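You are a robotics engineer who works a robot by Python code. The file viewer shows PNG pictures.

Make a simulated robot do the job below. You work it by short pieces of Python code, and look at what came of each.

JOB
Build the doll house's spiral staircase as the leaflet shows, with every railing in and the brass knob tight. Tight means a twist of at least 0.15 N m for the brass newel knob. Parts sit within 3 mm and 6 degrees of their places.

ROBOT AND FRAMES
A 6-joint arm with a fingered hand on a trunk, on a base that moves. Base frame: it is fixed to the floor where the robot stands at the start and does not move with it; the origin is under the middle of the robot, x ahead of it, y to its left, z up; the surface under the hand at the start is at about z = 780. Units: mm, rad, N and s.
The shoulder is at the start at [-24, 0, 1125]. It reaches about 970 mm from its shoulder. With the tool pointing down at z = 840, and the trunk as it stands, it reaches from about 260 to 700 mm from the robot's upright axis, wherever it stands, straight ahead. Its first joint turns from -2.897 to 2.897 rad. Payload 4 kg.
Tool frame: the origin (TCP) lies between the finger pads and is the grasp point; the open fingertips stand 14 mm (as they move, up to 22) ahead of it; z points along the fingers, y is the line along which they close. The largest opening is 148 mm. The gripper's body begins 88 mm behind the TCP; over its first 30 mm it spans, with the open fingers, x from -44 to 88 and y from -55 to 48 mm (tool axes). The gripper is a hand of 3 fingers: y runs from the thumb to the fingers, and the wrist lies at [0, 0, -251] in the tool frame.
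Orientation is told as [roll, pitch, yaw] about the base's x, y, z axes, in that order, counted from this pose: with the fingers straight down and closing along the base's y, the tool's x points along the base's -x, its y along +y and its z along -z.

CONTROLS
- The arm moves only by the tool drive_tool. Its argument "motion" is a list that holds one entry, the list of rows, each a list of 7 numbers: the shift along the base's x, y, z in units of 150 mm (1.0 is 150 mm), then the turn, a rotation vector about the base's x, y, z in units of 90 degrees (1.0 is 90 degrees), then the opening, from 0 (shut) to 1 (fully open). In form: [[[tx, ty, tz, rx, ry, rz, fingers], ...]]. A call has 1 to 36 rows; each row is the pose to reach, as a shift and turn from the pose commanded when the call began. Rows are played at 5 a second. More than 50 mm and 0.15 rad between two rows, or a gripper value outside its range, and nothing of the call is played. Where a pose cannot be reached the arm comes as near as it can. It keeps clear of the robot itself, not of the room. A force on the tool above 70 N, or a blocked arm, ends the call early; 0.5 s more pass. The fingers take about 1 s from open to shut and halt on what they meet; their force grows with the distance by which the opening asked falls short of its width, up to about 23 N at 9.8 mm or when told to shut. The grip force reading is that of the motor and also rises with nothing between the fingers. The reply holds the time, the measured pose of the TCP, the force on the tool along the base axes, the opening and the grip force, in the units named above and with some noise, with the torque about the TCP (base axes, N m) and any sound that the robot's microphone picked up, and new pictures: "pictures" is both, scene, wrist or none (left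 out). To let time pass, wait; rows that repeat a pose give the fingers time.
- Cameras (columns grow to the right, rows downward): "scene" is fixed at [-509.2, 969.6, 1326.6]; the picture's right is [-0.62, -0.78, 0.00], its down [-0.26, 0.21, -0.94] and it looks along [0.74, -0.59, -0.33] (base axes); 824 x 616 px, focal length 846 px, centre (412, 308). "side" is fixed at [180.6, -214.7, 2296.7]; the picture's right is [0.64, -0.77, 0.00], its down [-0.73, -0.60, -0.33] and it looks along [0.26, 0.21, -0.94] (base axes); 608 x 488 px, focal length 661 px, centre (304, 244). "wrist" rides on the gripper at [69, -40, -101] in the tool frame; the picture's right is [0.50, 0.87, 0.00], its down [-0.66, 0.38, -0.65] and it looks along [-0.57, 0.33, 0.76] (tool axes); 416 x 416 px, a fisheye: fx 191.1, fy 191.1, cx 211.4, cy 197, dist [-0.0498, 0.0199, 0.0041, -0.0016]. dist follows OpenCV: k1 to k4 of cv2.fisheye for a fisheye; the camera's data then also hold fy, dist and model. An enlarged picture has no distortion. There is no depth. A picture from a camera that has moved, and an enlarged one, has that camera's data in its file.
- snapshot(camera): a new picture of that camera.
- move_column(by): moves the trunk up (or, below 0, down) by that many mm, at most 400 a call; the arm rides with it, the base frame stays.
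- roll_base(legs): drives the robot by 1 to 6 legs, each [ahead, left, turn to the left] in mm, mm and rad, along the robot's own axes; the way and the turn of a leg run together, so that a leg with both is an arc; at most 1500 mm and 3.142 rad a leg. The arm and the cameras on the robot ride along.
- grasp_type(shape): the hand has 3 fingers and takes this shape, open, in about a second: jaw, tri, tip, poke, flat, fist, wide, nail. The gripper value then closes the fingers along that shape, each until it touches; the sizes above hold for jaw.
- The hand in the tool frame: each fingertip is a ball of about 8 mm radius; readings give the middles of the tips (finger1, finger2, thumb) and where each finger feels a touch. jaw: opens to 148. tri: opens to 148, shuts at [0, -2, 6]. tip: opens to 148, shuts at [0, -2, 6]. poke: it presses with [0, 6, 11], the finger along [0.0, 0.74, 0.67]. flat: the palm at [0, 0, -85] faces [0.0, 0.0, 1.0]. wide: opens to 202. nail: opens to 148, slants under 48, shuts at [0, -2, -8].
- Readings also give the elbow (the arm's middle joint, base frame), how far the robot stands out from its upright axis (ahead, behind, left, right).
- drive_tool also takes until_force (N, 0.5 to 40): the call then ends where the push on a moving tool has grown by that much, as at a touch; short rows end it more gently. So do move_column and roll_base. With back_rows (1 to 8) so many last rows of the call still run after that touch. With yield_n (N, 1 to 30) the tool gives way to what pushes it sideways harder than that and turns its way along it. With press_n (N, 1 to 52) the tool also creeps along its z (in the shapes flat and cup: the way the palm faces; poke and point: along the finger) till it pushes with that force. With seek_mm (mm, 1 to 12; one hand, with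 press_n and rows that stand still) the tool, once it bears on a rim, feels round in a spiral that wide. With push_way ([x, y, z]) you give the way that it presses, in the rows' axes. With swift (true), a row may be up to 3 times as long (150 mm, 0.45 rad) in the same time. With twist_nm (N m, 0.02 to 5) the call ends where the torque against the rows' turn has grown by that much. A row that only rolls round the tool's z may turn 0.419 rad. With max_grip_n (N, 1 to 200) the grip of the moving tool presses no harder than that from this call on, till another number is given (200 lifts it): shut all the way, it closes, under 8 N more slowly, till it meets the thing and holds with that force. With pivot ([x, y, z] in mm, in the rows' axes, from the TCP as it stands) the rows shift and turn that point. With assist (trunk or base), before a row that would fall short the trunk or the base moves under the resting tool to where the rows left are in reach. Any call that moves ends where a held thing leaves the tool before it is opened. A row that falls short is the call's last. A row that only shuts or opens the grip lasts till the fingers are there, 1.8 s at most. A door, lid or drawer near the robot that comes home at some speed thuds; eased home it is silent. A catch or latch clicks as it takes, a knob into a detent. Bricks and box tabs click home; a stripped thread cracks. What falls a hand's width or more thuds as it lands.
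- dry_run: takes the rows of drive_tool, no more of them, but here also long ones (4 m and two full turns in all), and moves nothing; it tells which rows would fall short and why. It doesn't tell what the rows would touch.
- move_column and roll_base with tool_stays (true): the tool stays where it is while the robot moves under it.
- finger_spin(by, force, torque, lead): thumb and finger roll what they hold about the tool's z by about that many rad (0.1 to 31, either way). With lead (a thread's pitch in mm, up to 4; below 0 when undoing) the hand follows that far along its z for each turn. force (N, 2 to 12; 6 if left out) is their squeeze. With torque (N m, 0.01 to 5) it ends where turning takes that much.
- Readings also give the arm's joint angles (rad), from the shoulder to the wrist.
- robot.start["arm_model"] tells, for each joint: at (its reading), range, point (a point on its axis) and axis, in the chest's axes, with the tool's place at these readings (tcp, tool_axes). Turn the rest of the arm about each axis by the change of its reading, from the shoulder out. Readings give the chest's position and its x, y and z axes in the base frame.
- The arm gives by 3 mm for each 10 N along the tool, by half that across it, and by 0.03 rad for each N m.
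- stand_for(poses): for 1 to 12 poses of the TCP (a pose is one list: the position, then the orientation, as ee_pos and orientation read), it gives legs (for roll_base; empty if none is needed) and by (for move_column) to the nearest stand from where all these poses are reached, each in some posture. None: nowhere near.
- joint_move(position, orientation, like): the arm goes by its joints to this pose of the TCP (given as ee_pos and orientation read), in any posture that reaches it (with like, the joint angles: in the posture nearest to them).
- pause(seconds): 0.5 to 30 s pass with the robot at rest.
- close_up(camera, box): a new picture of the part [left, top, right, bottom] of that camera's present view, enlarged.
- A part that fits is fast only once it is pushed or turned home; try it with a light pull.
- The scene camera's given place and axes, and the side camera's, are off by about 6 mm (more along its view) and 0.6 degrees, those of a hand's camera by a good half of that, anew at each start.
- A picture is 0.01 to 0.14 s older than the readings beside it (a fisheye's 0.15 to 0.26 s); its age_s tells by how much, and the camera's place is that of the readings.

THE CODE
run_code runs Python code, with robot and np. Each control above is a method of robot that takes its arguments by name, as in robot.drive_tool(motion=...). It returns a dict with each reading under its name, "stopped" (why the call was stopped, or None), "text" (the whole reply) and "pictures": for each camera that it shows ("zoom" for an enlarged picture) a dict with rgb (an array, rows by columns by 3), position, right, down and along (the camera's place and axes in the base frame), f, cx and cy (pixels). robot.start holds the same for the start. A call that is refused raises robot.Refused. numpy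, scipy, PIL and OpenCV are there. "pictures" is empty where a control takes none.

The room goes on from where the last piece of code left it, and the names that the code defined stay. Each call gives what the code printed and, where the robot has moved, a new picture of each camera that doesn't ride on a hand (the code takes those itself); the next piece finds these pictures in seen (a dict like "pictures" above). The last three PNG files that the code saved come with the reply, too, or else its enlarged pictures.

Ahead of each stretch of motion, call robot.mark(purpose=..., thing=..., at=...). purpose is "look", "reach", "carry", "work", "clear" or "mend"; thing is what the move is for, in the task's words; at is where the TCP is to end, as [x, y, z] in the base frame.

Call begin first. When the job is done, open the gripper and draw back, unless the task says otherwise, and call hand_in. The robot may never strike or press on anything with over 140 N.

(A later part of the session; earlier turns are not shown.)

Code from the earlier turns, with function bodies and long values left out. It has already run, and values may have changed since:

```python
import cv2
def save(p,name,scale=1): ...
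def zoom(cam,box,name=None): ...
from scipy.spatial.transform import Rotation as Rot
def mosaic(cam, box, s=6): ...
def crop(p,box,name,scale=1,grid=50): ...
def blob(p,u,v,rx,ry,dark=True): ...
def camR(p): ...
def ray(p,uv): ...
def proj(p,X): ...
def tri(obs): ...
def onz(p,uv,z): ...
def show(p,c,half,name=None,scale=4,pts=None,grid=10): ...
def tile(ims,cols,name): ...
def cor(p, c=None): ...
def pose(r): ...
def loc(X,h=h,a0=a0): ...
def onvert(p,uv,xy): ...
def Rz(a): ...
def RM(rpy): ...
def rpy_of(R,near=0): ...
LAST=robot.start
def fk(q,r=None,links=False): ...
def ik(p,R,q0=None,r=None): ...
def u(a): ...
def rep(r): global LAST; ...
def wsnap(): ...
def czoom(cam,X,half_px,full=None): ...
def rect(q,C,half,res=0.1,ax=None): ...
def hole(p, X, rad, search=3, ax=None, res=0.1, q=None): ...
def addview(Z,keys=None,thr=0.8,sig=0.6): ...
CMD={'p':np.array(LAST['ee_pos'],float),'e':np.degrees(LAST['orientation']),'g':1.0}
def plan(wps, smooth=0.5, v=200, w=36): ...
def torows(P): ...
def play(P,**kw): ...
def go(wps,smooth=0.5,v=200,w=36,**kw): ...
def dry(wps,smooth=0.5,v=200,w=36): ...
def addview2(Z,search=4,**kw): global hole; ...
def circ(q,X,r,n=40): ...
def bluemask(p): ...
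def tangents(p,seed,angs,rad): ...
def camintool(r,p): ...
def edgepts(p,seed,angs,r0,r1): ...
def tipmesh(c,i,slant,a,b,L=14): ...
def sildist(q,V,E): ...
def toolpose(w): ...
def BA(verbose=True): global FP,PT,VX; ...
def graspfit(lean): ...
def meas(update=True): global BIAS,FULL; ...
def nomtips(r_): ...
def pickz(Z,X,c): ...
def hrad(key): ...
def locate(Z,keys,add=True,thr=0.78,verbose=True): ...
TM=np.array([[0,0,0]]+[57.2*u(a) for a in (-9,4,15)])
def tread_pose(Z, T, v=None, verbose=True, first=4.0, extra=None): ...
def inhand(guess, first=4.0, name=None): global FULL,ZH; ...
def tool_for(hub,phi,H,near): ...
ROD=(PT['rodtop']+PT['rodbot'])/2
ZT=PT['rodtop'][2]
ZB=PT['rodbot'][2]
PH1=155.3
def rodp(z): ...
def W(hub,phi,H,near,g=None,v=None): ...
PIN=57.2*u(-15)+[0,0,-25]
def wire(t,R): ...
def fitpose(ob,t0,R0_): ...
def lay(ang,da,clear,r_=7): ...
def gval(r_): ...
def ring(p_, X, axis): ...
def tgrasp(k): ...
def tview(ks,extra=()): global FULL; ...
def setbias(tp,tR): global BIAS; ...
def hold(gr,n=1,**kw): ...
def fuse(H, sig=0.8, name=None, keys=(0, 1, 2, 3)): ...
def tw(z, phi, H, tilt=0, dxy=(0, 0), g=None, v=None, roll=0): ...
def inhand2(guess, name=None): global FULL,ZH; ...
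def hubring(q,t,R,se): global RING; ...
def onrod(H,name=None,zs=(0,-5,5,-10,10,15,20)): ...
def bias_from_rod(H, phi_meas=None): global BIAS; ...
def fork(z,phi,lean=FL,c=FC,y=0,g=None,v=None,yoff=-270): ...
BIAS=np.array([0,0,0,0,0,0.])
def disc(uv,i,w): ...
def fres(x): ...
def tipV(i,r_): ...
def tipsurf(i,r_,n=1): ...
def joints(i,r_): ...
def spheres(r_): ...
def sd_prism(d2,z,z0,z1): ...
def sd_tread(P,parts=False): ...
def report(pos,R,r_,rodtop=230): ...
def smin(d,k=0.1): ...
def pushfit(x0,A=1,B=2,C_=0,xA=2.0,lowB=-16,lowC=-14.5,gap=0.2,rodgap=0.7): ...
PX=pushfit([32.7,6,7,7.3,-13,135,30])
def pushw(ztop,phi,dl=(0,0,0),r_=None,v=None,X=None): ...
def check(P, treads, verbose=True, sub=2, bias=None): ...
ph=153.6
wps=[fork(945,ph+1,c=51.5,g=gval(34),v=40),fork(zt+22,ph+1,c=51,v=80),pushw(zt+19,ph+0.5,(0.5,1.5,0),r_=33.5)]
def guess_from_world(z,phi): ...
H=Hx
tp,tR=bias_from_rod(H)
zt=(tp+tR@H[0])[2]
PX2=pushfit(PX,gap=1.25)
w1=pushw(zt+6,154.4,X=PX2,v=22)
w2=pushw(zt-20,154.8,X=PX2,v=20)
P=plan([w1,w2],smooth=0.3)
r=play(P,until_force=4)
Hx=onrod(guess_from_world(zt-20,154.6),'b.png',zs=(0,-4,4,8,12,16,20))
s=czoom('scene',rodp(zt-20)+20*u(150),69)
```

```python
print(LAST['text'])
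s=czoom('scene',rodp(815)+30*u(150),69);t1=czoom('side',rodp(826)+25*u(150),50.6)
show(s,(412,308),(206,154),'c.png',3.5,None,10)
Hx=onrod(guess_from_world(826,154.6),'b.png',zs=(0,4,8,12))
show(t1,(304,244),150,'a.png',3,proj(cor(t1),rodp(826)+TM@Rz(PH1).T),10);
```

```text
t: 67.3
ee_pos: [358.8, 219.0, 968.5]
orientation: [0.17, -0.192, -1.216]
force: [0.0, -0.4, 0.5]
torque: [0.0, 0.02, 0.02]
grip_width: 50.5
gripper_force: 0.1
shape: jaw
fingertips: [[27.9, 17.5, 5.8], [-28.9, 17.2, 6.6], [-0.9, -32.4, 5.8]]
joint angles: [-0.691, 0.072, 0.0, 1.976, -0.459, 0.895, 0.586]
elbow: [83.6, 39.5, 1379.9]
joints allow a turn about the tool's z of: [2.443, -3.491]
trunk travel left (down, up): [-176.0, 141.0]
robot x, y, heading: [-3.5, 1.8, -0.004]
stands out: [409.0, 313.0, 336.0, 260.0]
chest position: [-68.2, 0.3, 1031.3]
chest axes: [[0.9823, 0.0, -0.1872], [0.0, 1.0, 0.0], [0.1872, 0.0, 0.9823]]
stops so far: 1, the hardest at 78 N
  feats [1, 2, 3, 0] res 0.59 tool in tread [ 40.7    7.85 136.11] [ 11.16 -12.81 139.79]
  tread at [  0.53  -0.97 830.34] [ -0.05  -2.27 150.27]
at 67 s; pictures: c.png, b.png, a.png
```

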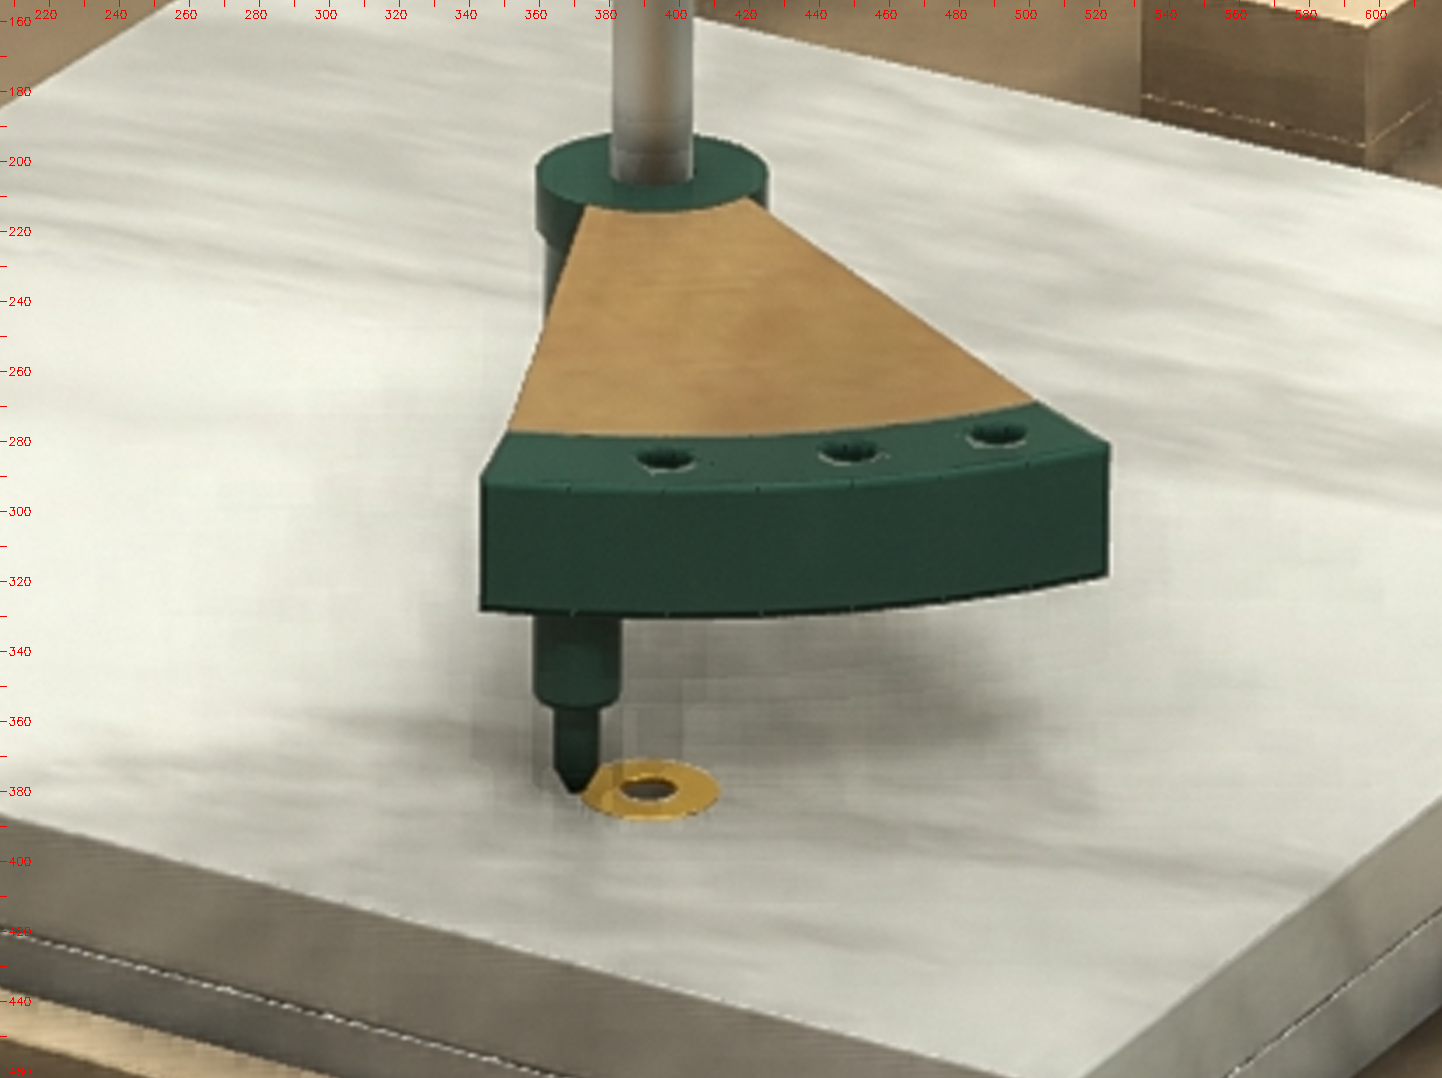

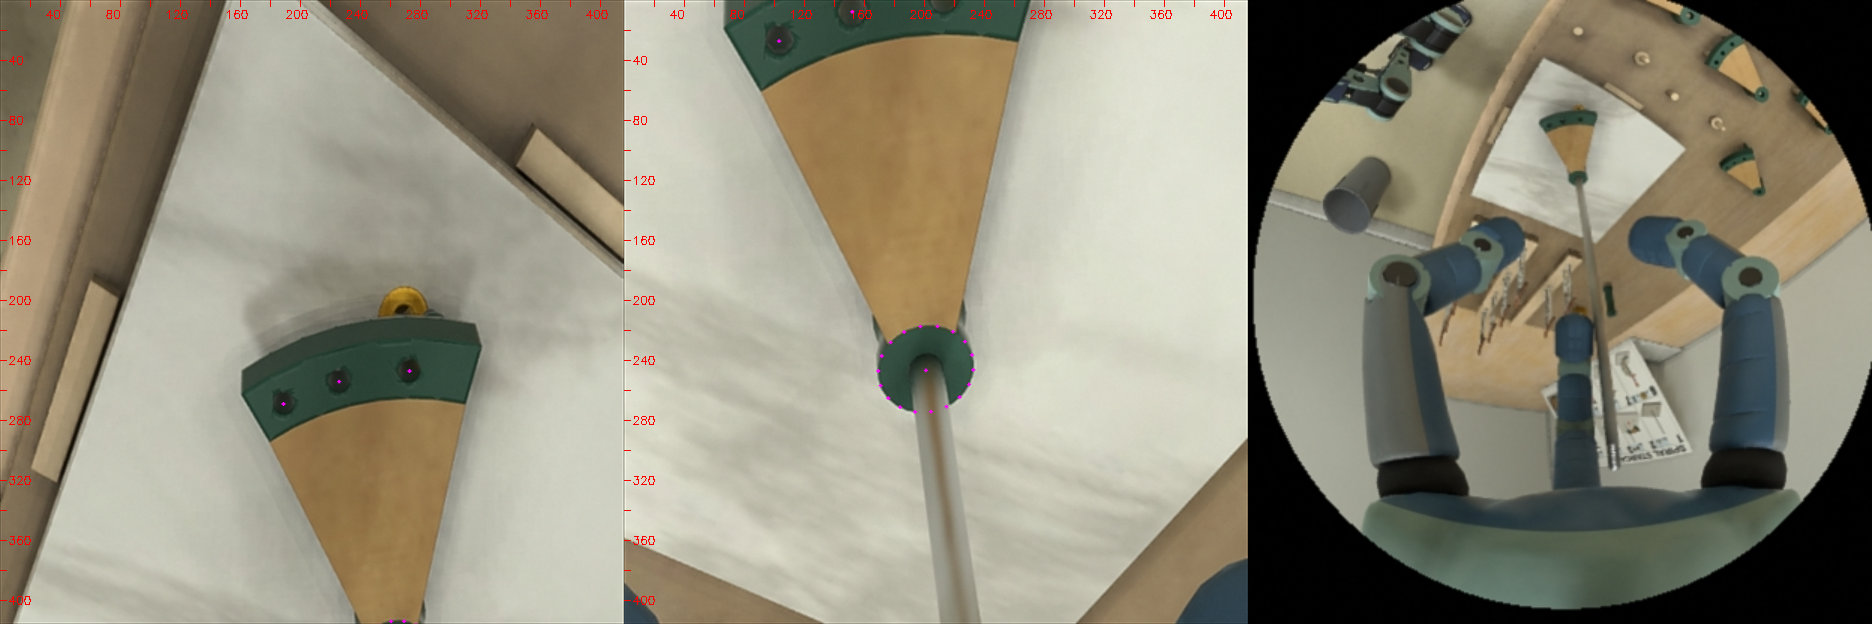

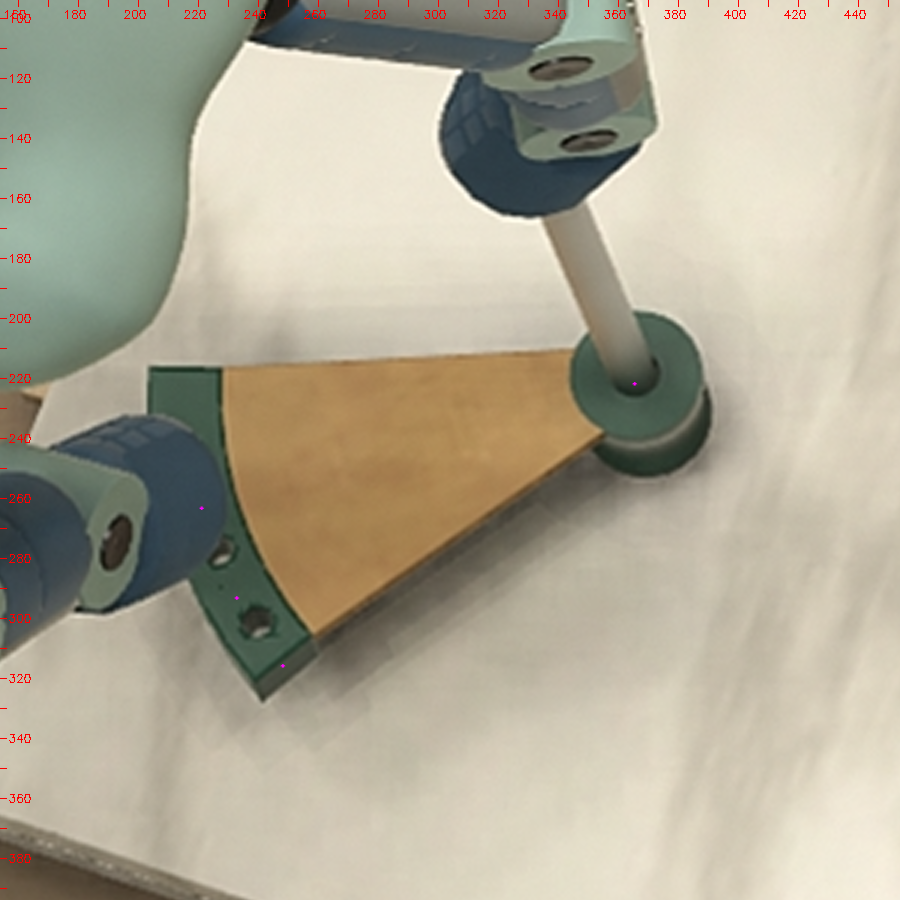

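```python
ph=150.3;zt=830.7
robot.mark(purpose='work',thing='first tread',at=[float(v) for v in pushw(826,PH1,X=PX2)[0]])
wps=[pushw(945,153,(0,2,0),X=PX2,v=70),pushw(zt+17,ph,(0,1.5,0),X=PX2,v=90)]
P=plan(wps,smooth=0.6);check(P,[(zt,ph)])
r=play(P)
Hx=onrod(guess_from_world(zt,ph),'b.png');H=Hx;tp,tR=bias_from_rod(H)
```

```text
rod [0.9 1.3 1.9 2.4 2.6 2.5 2.4 2.3 2.3 2.3]
  tread [99.  99.  96.5 80.6 63.6 46.6 29.7 16.3  8.7  6.1]
  base min 24.0
t 69.5 stop None p [357.3 220.4 852.3] rpy [  9.51 -11.23 -73.68] F [0.0, 0.0, -0.2] T [-0.04, 0.02, 0.02] w 50.5 gf 0.1
  err [-2.1   0.01  1.57] [-0.04 -0.23  0.41] q [-0.665, 0.283, 0.0, 2.073, -0.62, 0.641, 0.853]
  feats [1, 2, 3, 0] res 0.09 tool in tread [36.9   7.25 20.98] [ 10.85 -12.91 135.83]
  tread at [  0.87  -0.23 828.34] [ -0.26  -2.16 150.21]
  bias [-1.01 -0.47  0.76 -0.05 -0.17  0.4 ]
at 69 s; pictures: scene, side, b.png
```

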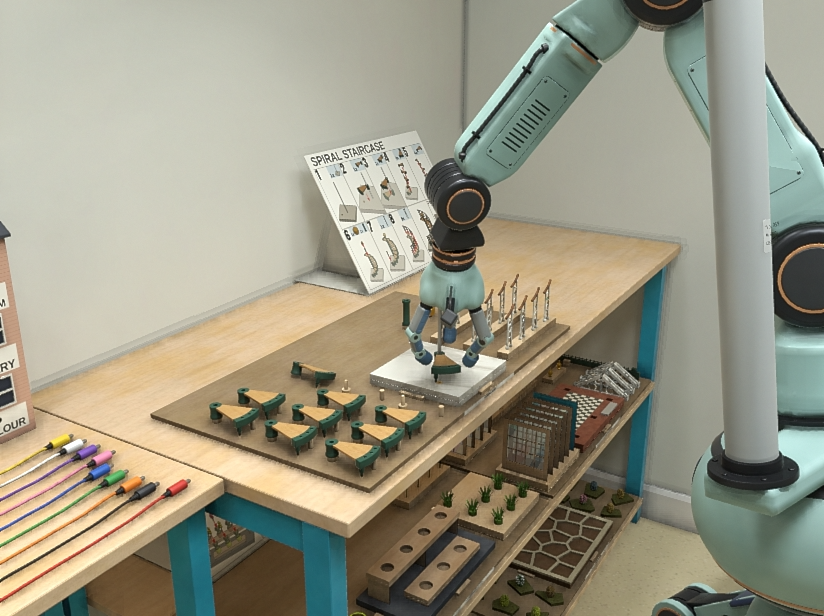

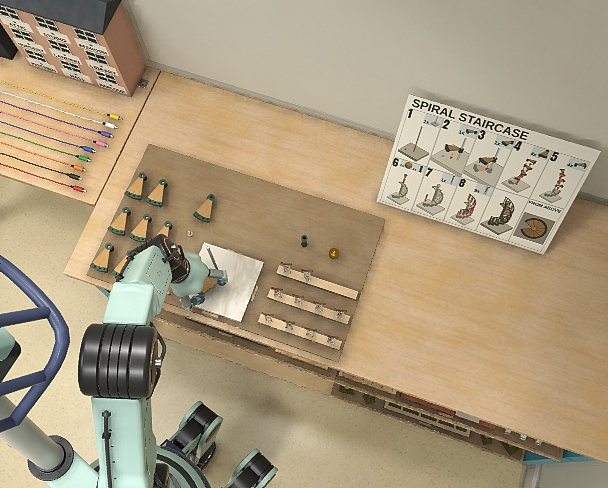

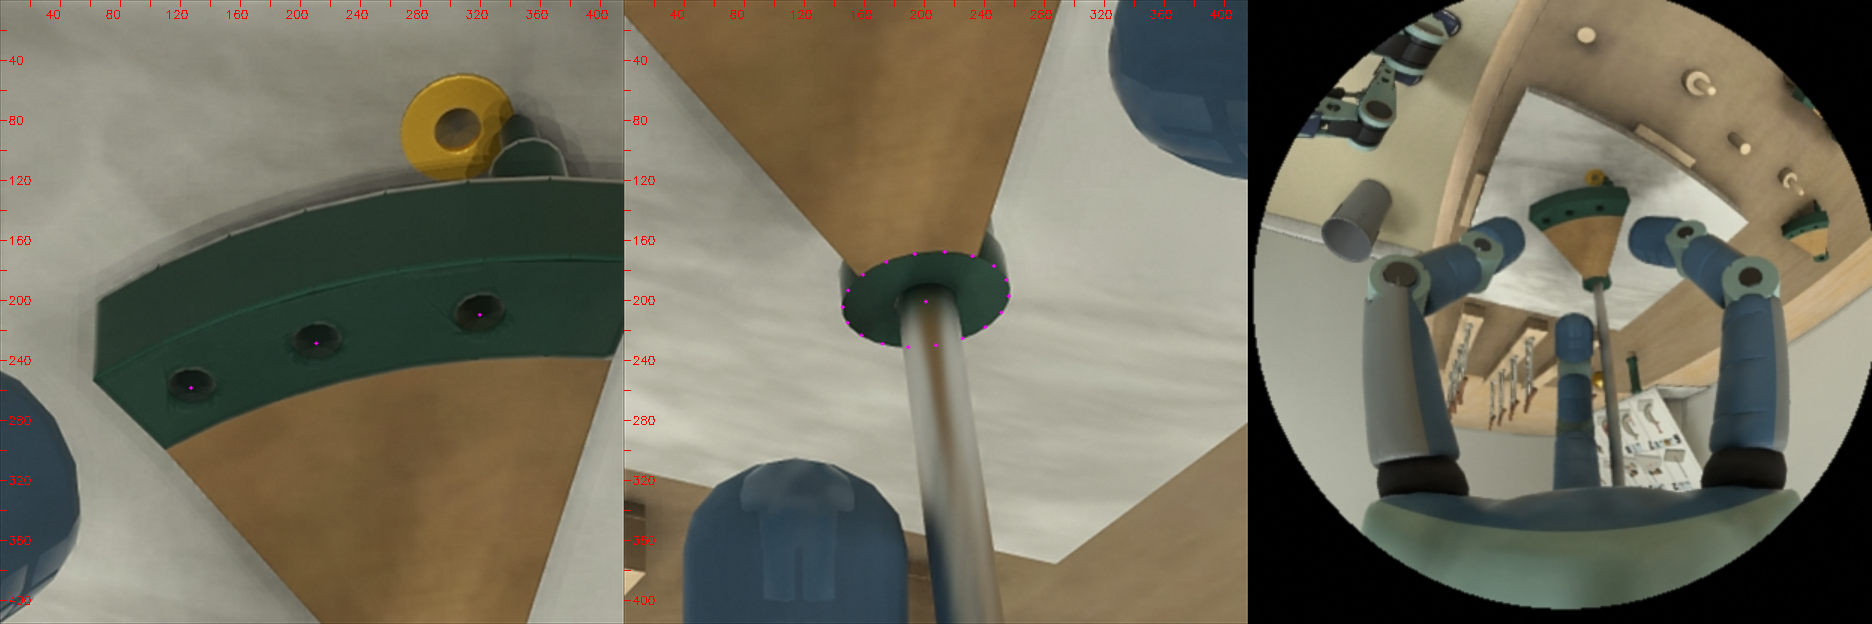

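```python
import inspect
_,FULL=wsnap()
sc=robot.snapshot(camera='scene')['pictures']['scene'];sd=robot.snapshot(camera='side')['pictures']['side']
z1=czoom('wrist',np.array([349.2,245,810]),45,FULL)
z2=czoom('scene',rodp(830)+20*u(150),69)
tile([cv2.resize(FULL['rgb'],(824,824)),cv2.resize(z1['rgb'],(824,824))],2,'a.png')
tile([sc['rgb'],z2['rgb']],2,'b.png')
save(sd,'c.png')
```

```text
at 69 s; pictures: a.png, b.png, c.png
```

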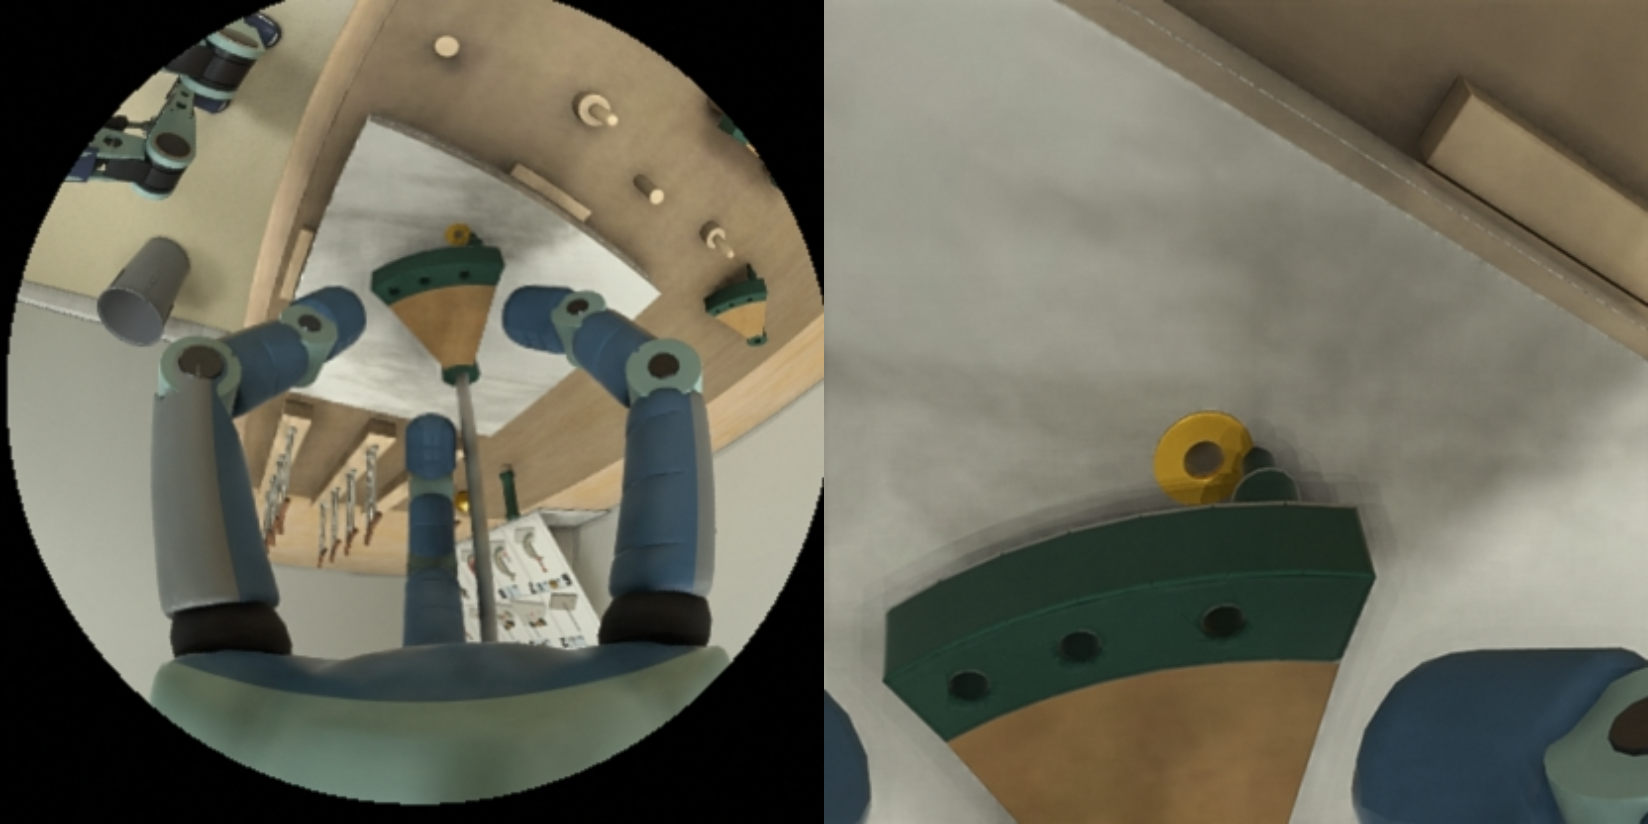

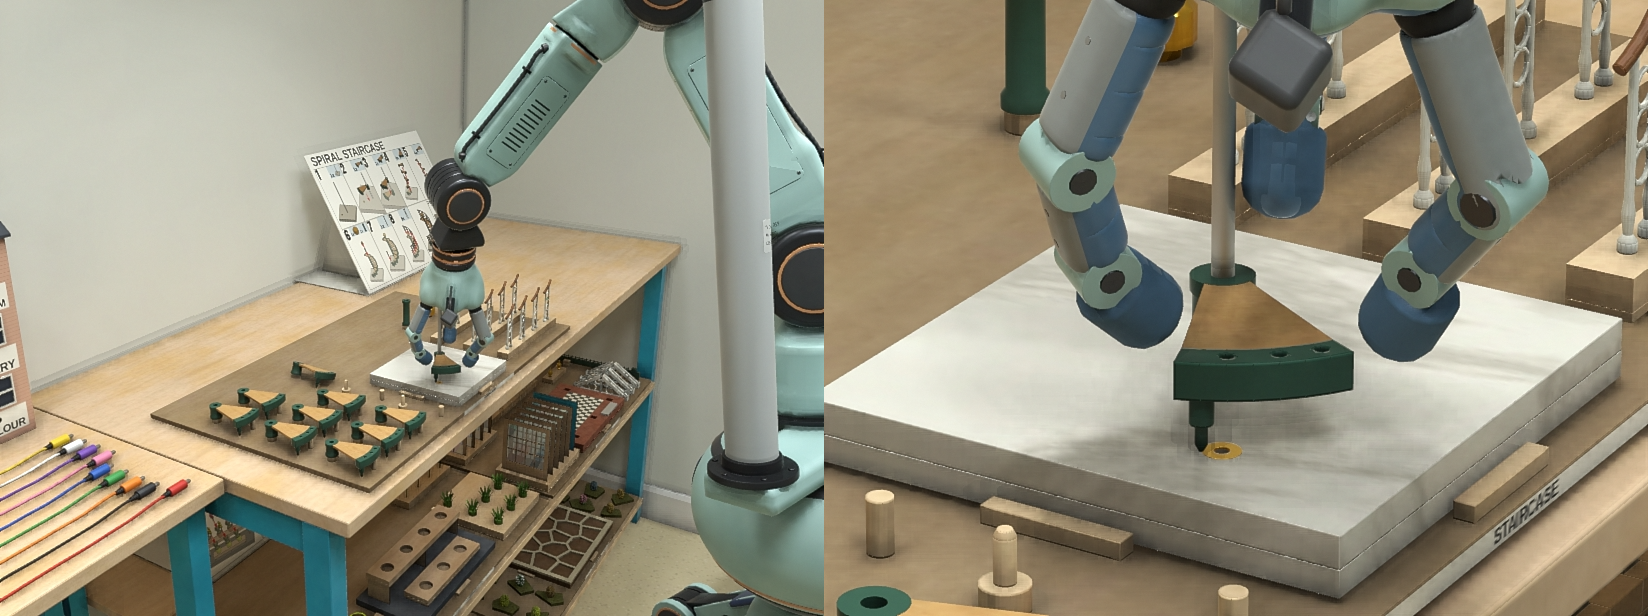

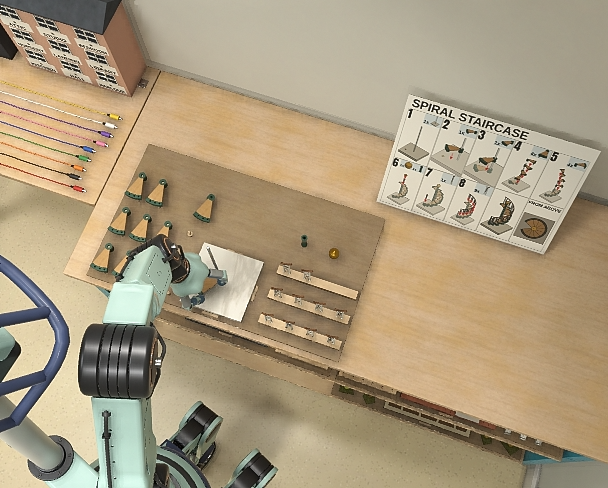

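```python
Hc=onrod(guess_from_world(830.7,150.2),name='a.png')
tp,tR=bias_from_rod(Hc)
Rt=tR@Hc[1];hub=tp+tR@Hc[0]
print(hub-ROD,hub, 'pin',hub+Rt@PIN)
for dz,dphi,dl in ((2,0,(0,.5,0)),(2,0,(0,0,0)),(1.5,0,(0,0,0)),(2,1.5,(0,0,0))):
    w=pushw(830.7+dz,150.2+dphi,dl,X=PX2)
    p=w[0]+BIAS[:3];R=RM(w[1]+BIAS[3:])
    hub0=rodp(830.7);R0t=Rz(150.2)@Rot.from_euler('y',-2.2,degrees=True).as_matrix()
    print(dz,dphi,dl);report(R0t.T@(p-hub0),R0t.T@R,33.5)
print(LAST['force'],LAST['text'])
```

```text
feats [1, 2, 3, 0] res 0.24 tool in tread [36.92  7.23 21.01] [ 10.78 -12.97 135.87]
  tread at [  0.89  -0.25 828.33] [ -0.35  -2.15 150.18]
  bias [-1.03 -0.47  0.76 -0.05 -0.17  0.4 ]
[  0.27  -0.22 -98.09] [393.35 208.35 829.14] pin [352.07 249.24 806.33]
2 0 (0, 0.5, 0)
  0 gap 0.4 at [ 48.2 -18.8  -3.1] rod 40.06 low -14.2
  1 gap 1.64 at [0.2 9.4 1.4] rod 1.16 low -0.0
  2 gap 1.34 at [58.2 22.7 -5.5] rod 56.41 low -16.2
  rod clearance: fingers 4.4 body 14.4
2 0 (0, 0, 0)
  0 gap 0.88 at [ 47.1 -19.   -3.1] rod 40.33 low -14.2
  1 gap 1.41 at [-0.1  9.2  1.2] rod 0.66 low -0.0
  2 gap 0.83 at [58.2 22.2 -5.5] rod 56.16 low -16.2
  rod clearance: fingers 4.0 body 14.4
1.5 0 (0, 0, 0)
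  0 gap 0.9 at [ 47.6 -19.1  -3. ] rod 40.58 low -14.7
  1 gap 0.96 at [0.2 8.9 0.9] rod 0.66 low -0.5
  2 gap 0.83 at [58.2 22.2 -6. ] rod 56.57 low -16.7
  rod clearance: fingers 4.0 body 14.4
2 1.5 (0, 0, 0)
  0 gap -0.45 at [ 48.1 -17.9  -2.6] rod 40.33 low -14.2
  1 gap 1.42 at [-0.3  9.2  1.2] rod 0.65 low 0.0
  2 gap 2.38 at [58.4 23.7 -5.9] rod 56.16 low -16.2
  rod clearance: fingers 3.9 body 14.4
[0.0, 0.0, -0.2] t: 69.5
ee_pos: [357.3, 220.4, 852.3]
orientation: [0.166, -0.196, -1.286]
force: [0.0, 0.0, -0.2]
torque: [-0.04, 0.02, 0.02]
grip_width: 50.5
gripper_force: 0.1
shape: jaw
fingertips: [[27.9, 17.5, 5.8], [-28.9, 17.2, 6.6], [-0.9, -32.4, 5.8]]
joint angles: [-0.665, 0.283, 0.0, 2.073, -0.62, 0.641, 0.853]
elbow: [136.2, 87.4, 1345.5]
joints allow a turn about the tool's z of: [2.094, -3.84]
trunk travel left (down, up): [-176.0, 141.0]
robot x, y, heading: [-3.5, 1.8, -0.004]
stands out: [407.0, 313.0, 336.0, 260.0]
chest position: [-68.1, 0.4, 1031.3]
chest axes: [[0.9823, 0.0, -0.1873], [0.0, 1.0, -0.0001], [0.1873, 0.0001, 0.9823]]
stops so far: 1, the hardest at 78 N
at 69 s; pictures: a.png
```

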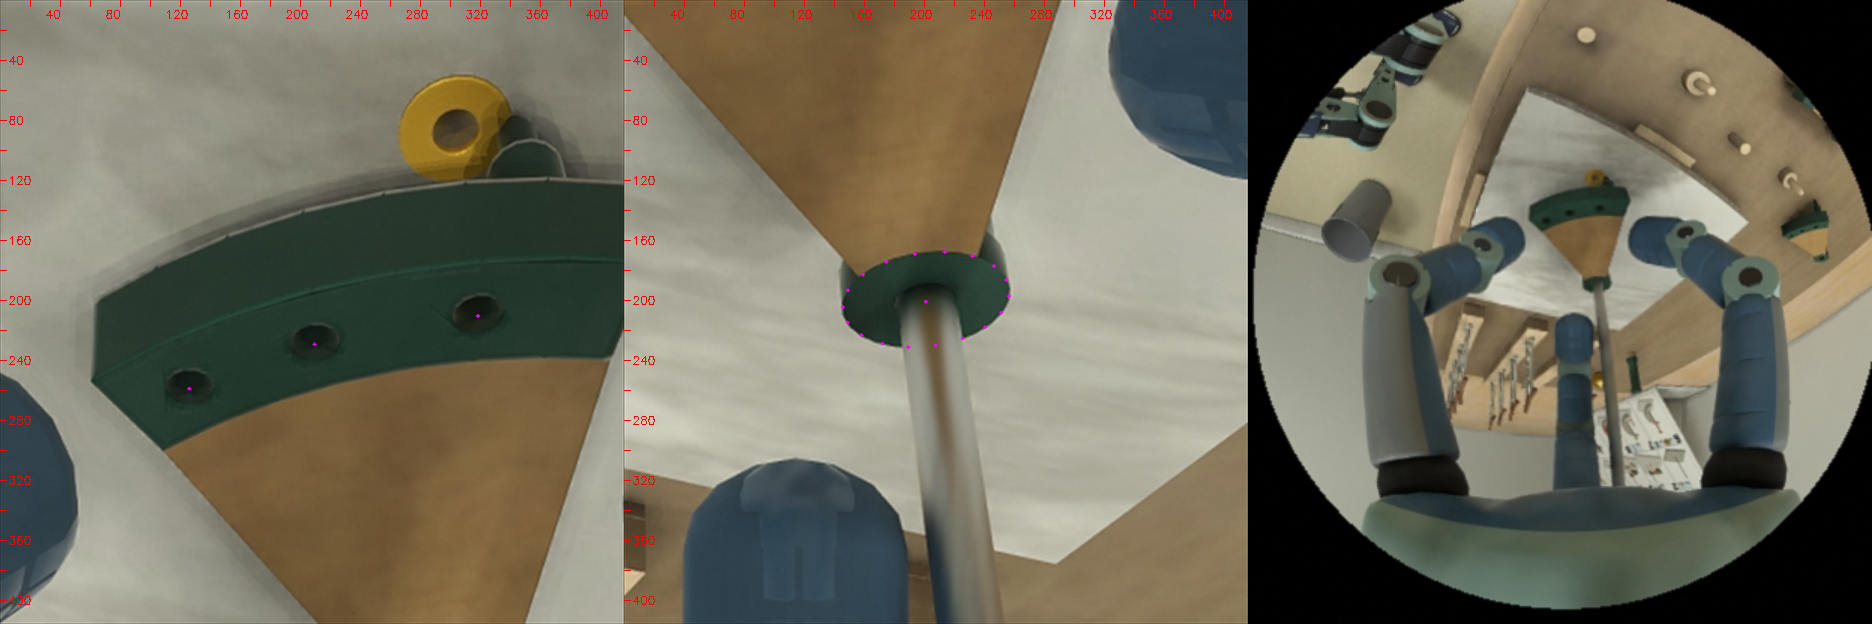

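```python
wps=[pushw(832.5,150.2,(0,.3,0),X=PX2,v=25)]+[pushw(832.5,a,(0,.3,0),X=PX2,v=6) for a in (152,154,156.0)]
robot.mark(purpose='work',thing='first tread: turn its pin into the base socket',at=(wps[-1][0]).tolist())
r=go(wps,smooth=0.3,w=6,until_force=3)
Hc=onrod(guess_from_world(829,155),name='a.png')
z2=czoom('scene',rodp(830)+20*u(150),69);save(z2,'b.png')
```

```text
t 71.7 stop None p [357.7 218.9 835.9] rpy [  9.8  -10.83 -68.64] F [1.4, 0.1, -0.4] T [0.0, -0.01, -0.03] w 50.6 gf 0.0
  err [-1.45  0.92  0.81] [-0.07  0.11 -0.05] q [-0.649, 0.298, 0.0, 2.108, -0.672, 0.564, 0.815]
  feats [1, 2, 3, 0] res 0.29 tool in tread [35.08  8.    2.51] [ 11.01 -12.31 140.07]
  tread at [ -0.86  -1.48 832.05] [ -0.12  -1.78 151.07]
at 72 s; pictures: scene, side, a.png, b.png
```

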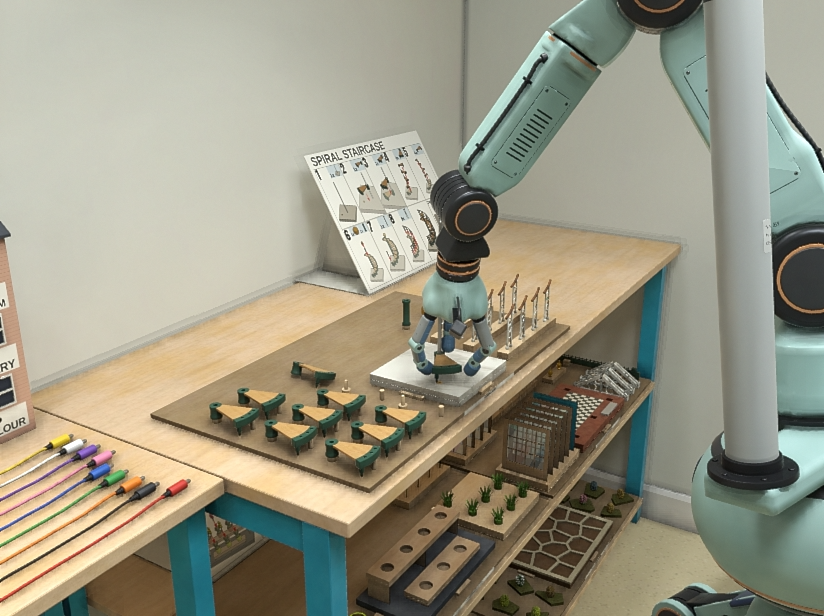

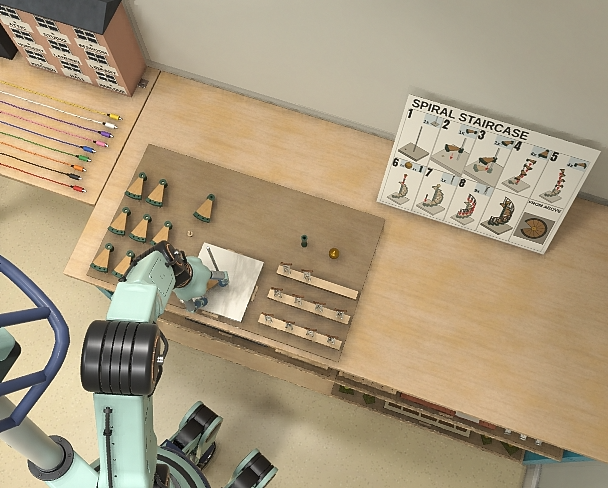

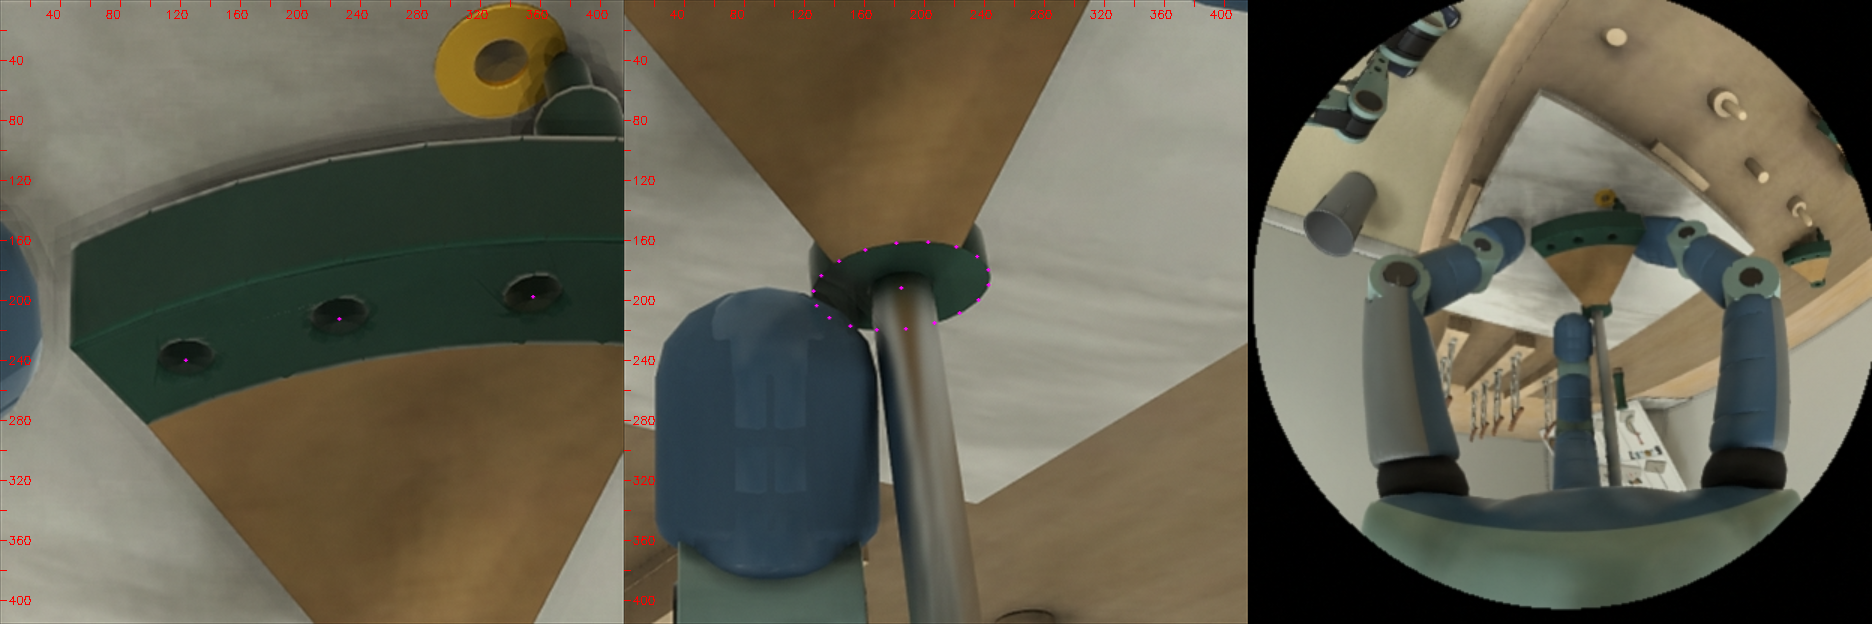

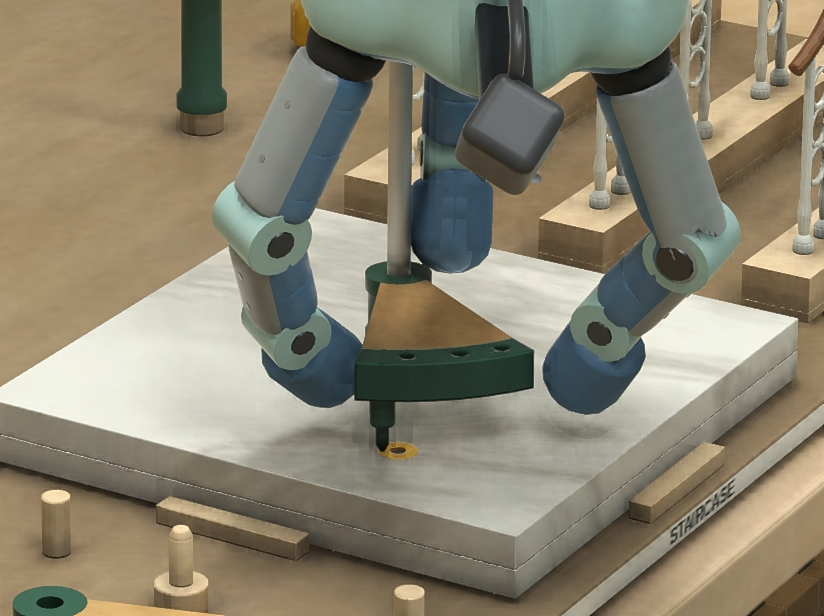

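```python
print(LAST['text'])
r=robot.snapshot(camera='wrist');print(r['text'][:700])
report(-Hc[1].T@Hc[0],Hc[1].T,33.3)
tp,tR=toolpose(FULL)
z1=czoom('wrist',np.array([349.2,245,810]),35,FULL)
z3=czoom('wrist',tp+tR@nomtips(33.3)[0],35,FULL)
z2=czoom('scene',np.array([349.2,245,812]),69)
tile([cv2.resize(z1['rgb'],(624,624)),cv2.resize(z3['rgb'],(624,624)),show(z2,(412,308),52,None,6)],3,'a.png')
```

```text
t: 71.7
ee_pos: [357.7, 218.9, 835.9]
orientation: [0.171, -0.189, -1.198]
force: [1.4, 0.1, -0.4]
torque: [0.0, -0.01, -0.03]
grip_width: 50.6
gripper_force: 0.0
shape: jaw
fingertips: [[27.9, 17.5, 5.8], [-28.9, 17.2, 6.6], [-0.9, -32.4, 5.8]]
touch: [[27.6, 11.4, 4.2], -, -]
joint angles: [-0.649, 0.298, 0.0, 2.108, -0.672, 0.564, 0.815]
elbow: [142.0, 89.2, 1342.1]
joints allow a turn about the tool's z of: [2.094, -3.84]
trunk travel left (down, up): [-176.0, 141.0]
robot x, y, heading: [-3.5, 1.8, -0.004]
stands out: [410.0, 313.0, 336.0, 260.0]
chest position: [-68.1, 0.3, 1031.3]
chest axes: [[0.9823, 0.0, -0.1873], [0.0, 1.0, 0.0], [0.1873, 0.0, 0.9823]]
stops so far: 1, the hardest at 78 N
taken
  0 gap -2.29 at [ 52.5 -17.3  -5.8] rod 41.11 low -15.5
  1 gap -0.29 at [-0.1  8.  -0.3] rod 0.09 low -1.9
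  2 gap 4.85 at [56.9 26.  -7.2] rod 56.46 low -17.4
  rod clearance: fingers 3.8 body 13.3
at 72 s; pictures: a.png
```

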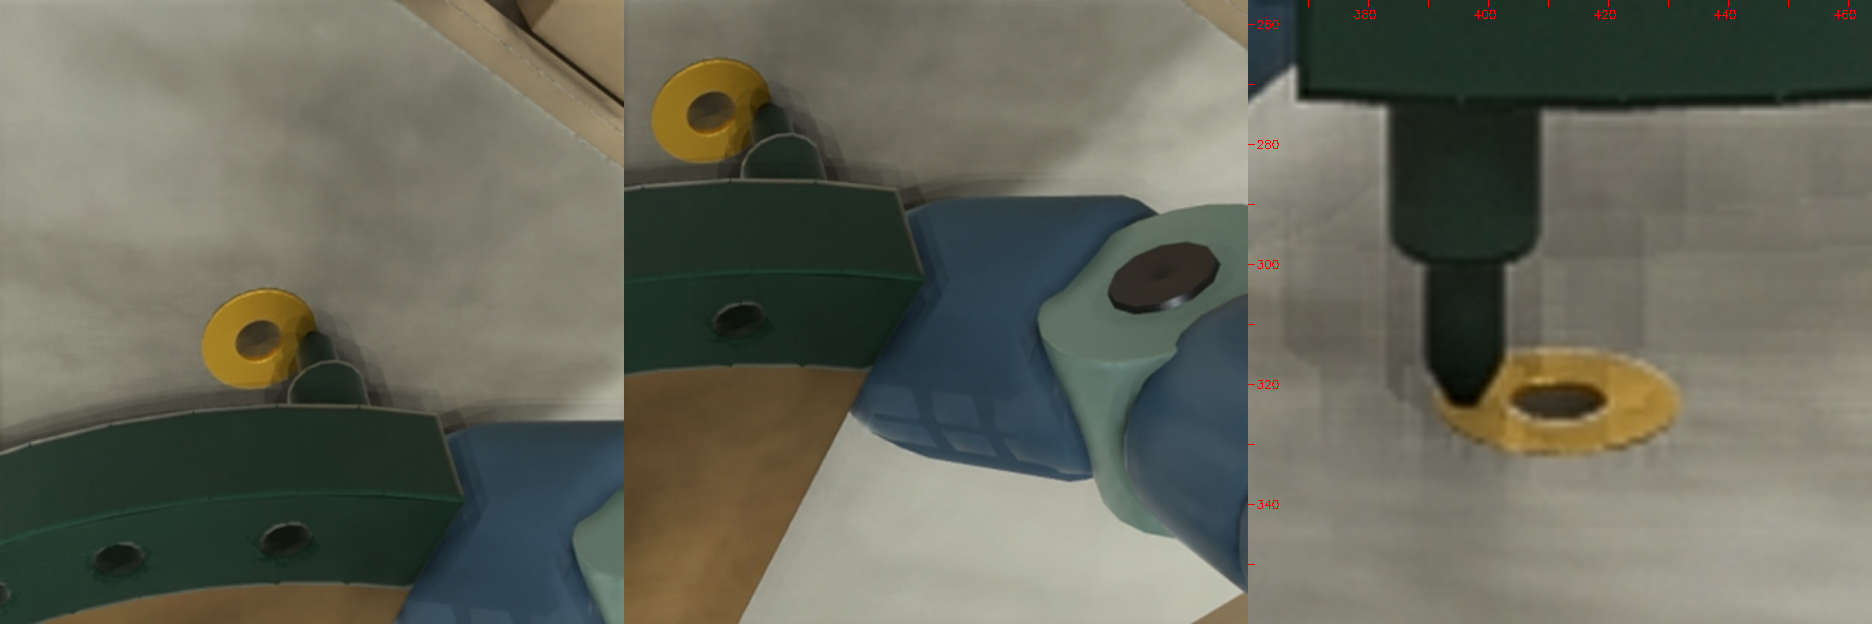

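```python
wps=[pushw(833.0,a,(0,.6,0),X=PX2,v=4) for a in (157.5,158.6)]
r=go(wps,smooth=0.2,w=4,until_force=3)
print([l for l in r['text'].split('\n') if l.startswith(('touch','sound','heard'))])
Hc=onrod(guess_from_world(829,153),name='a.png')
z2=czoom('scene',np.array([349.2,245,812]),69);show(z2,(412,308),(200,150),'b.png',3)
```

```text
t 73.2 stop None p [356.7 215.9 836. ] rpy [  9.8  -10.94 -66.18] F [1.1, 0.6, -0.5] T [0.02, -0.01, 0.01] w 50.6 gf 0.0
  err [-1.97 -0.2   0.41] [-0.07 -0.01 -0.18] q [-0.644, 0.29, 0.0, 2.124, -0.679, 0.548, 0.775]
['touch: [[26.0, 11.1, 5.4], -, -]']
  feats [1, 2, 3, 0] res 0.16 tool in tread [34.69  7.35  6.84] [  8.26 -11.11 138.06]
  tread at [ -0.27  -0.44 830.31] [ -1.32   1.   155.99]
at 73 s; pictures: scene, side, a.png, b.png
```

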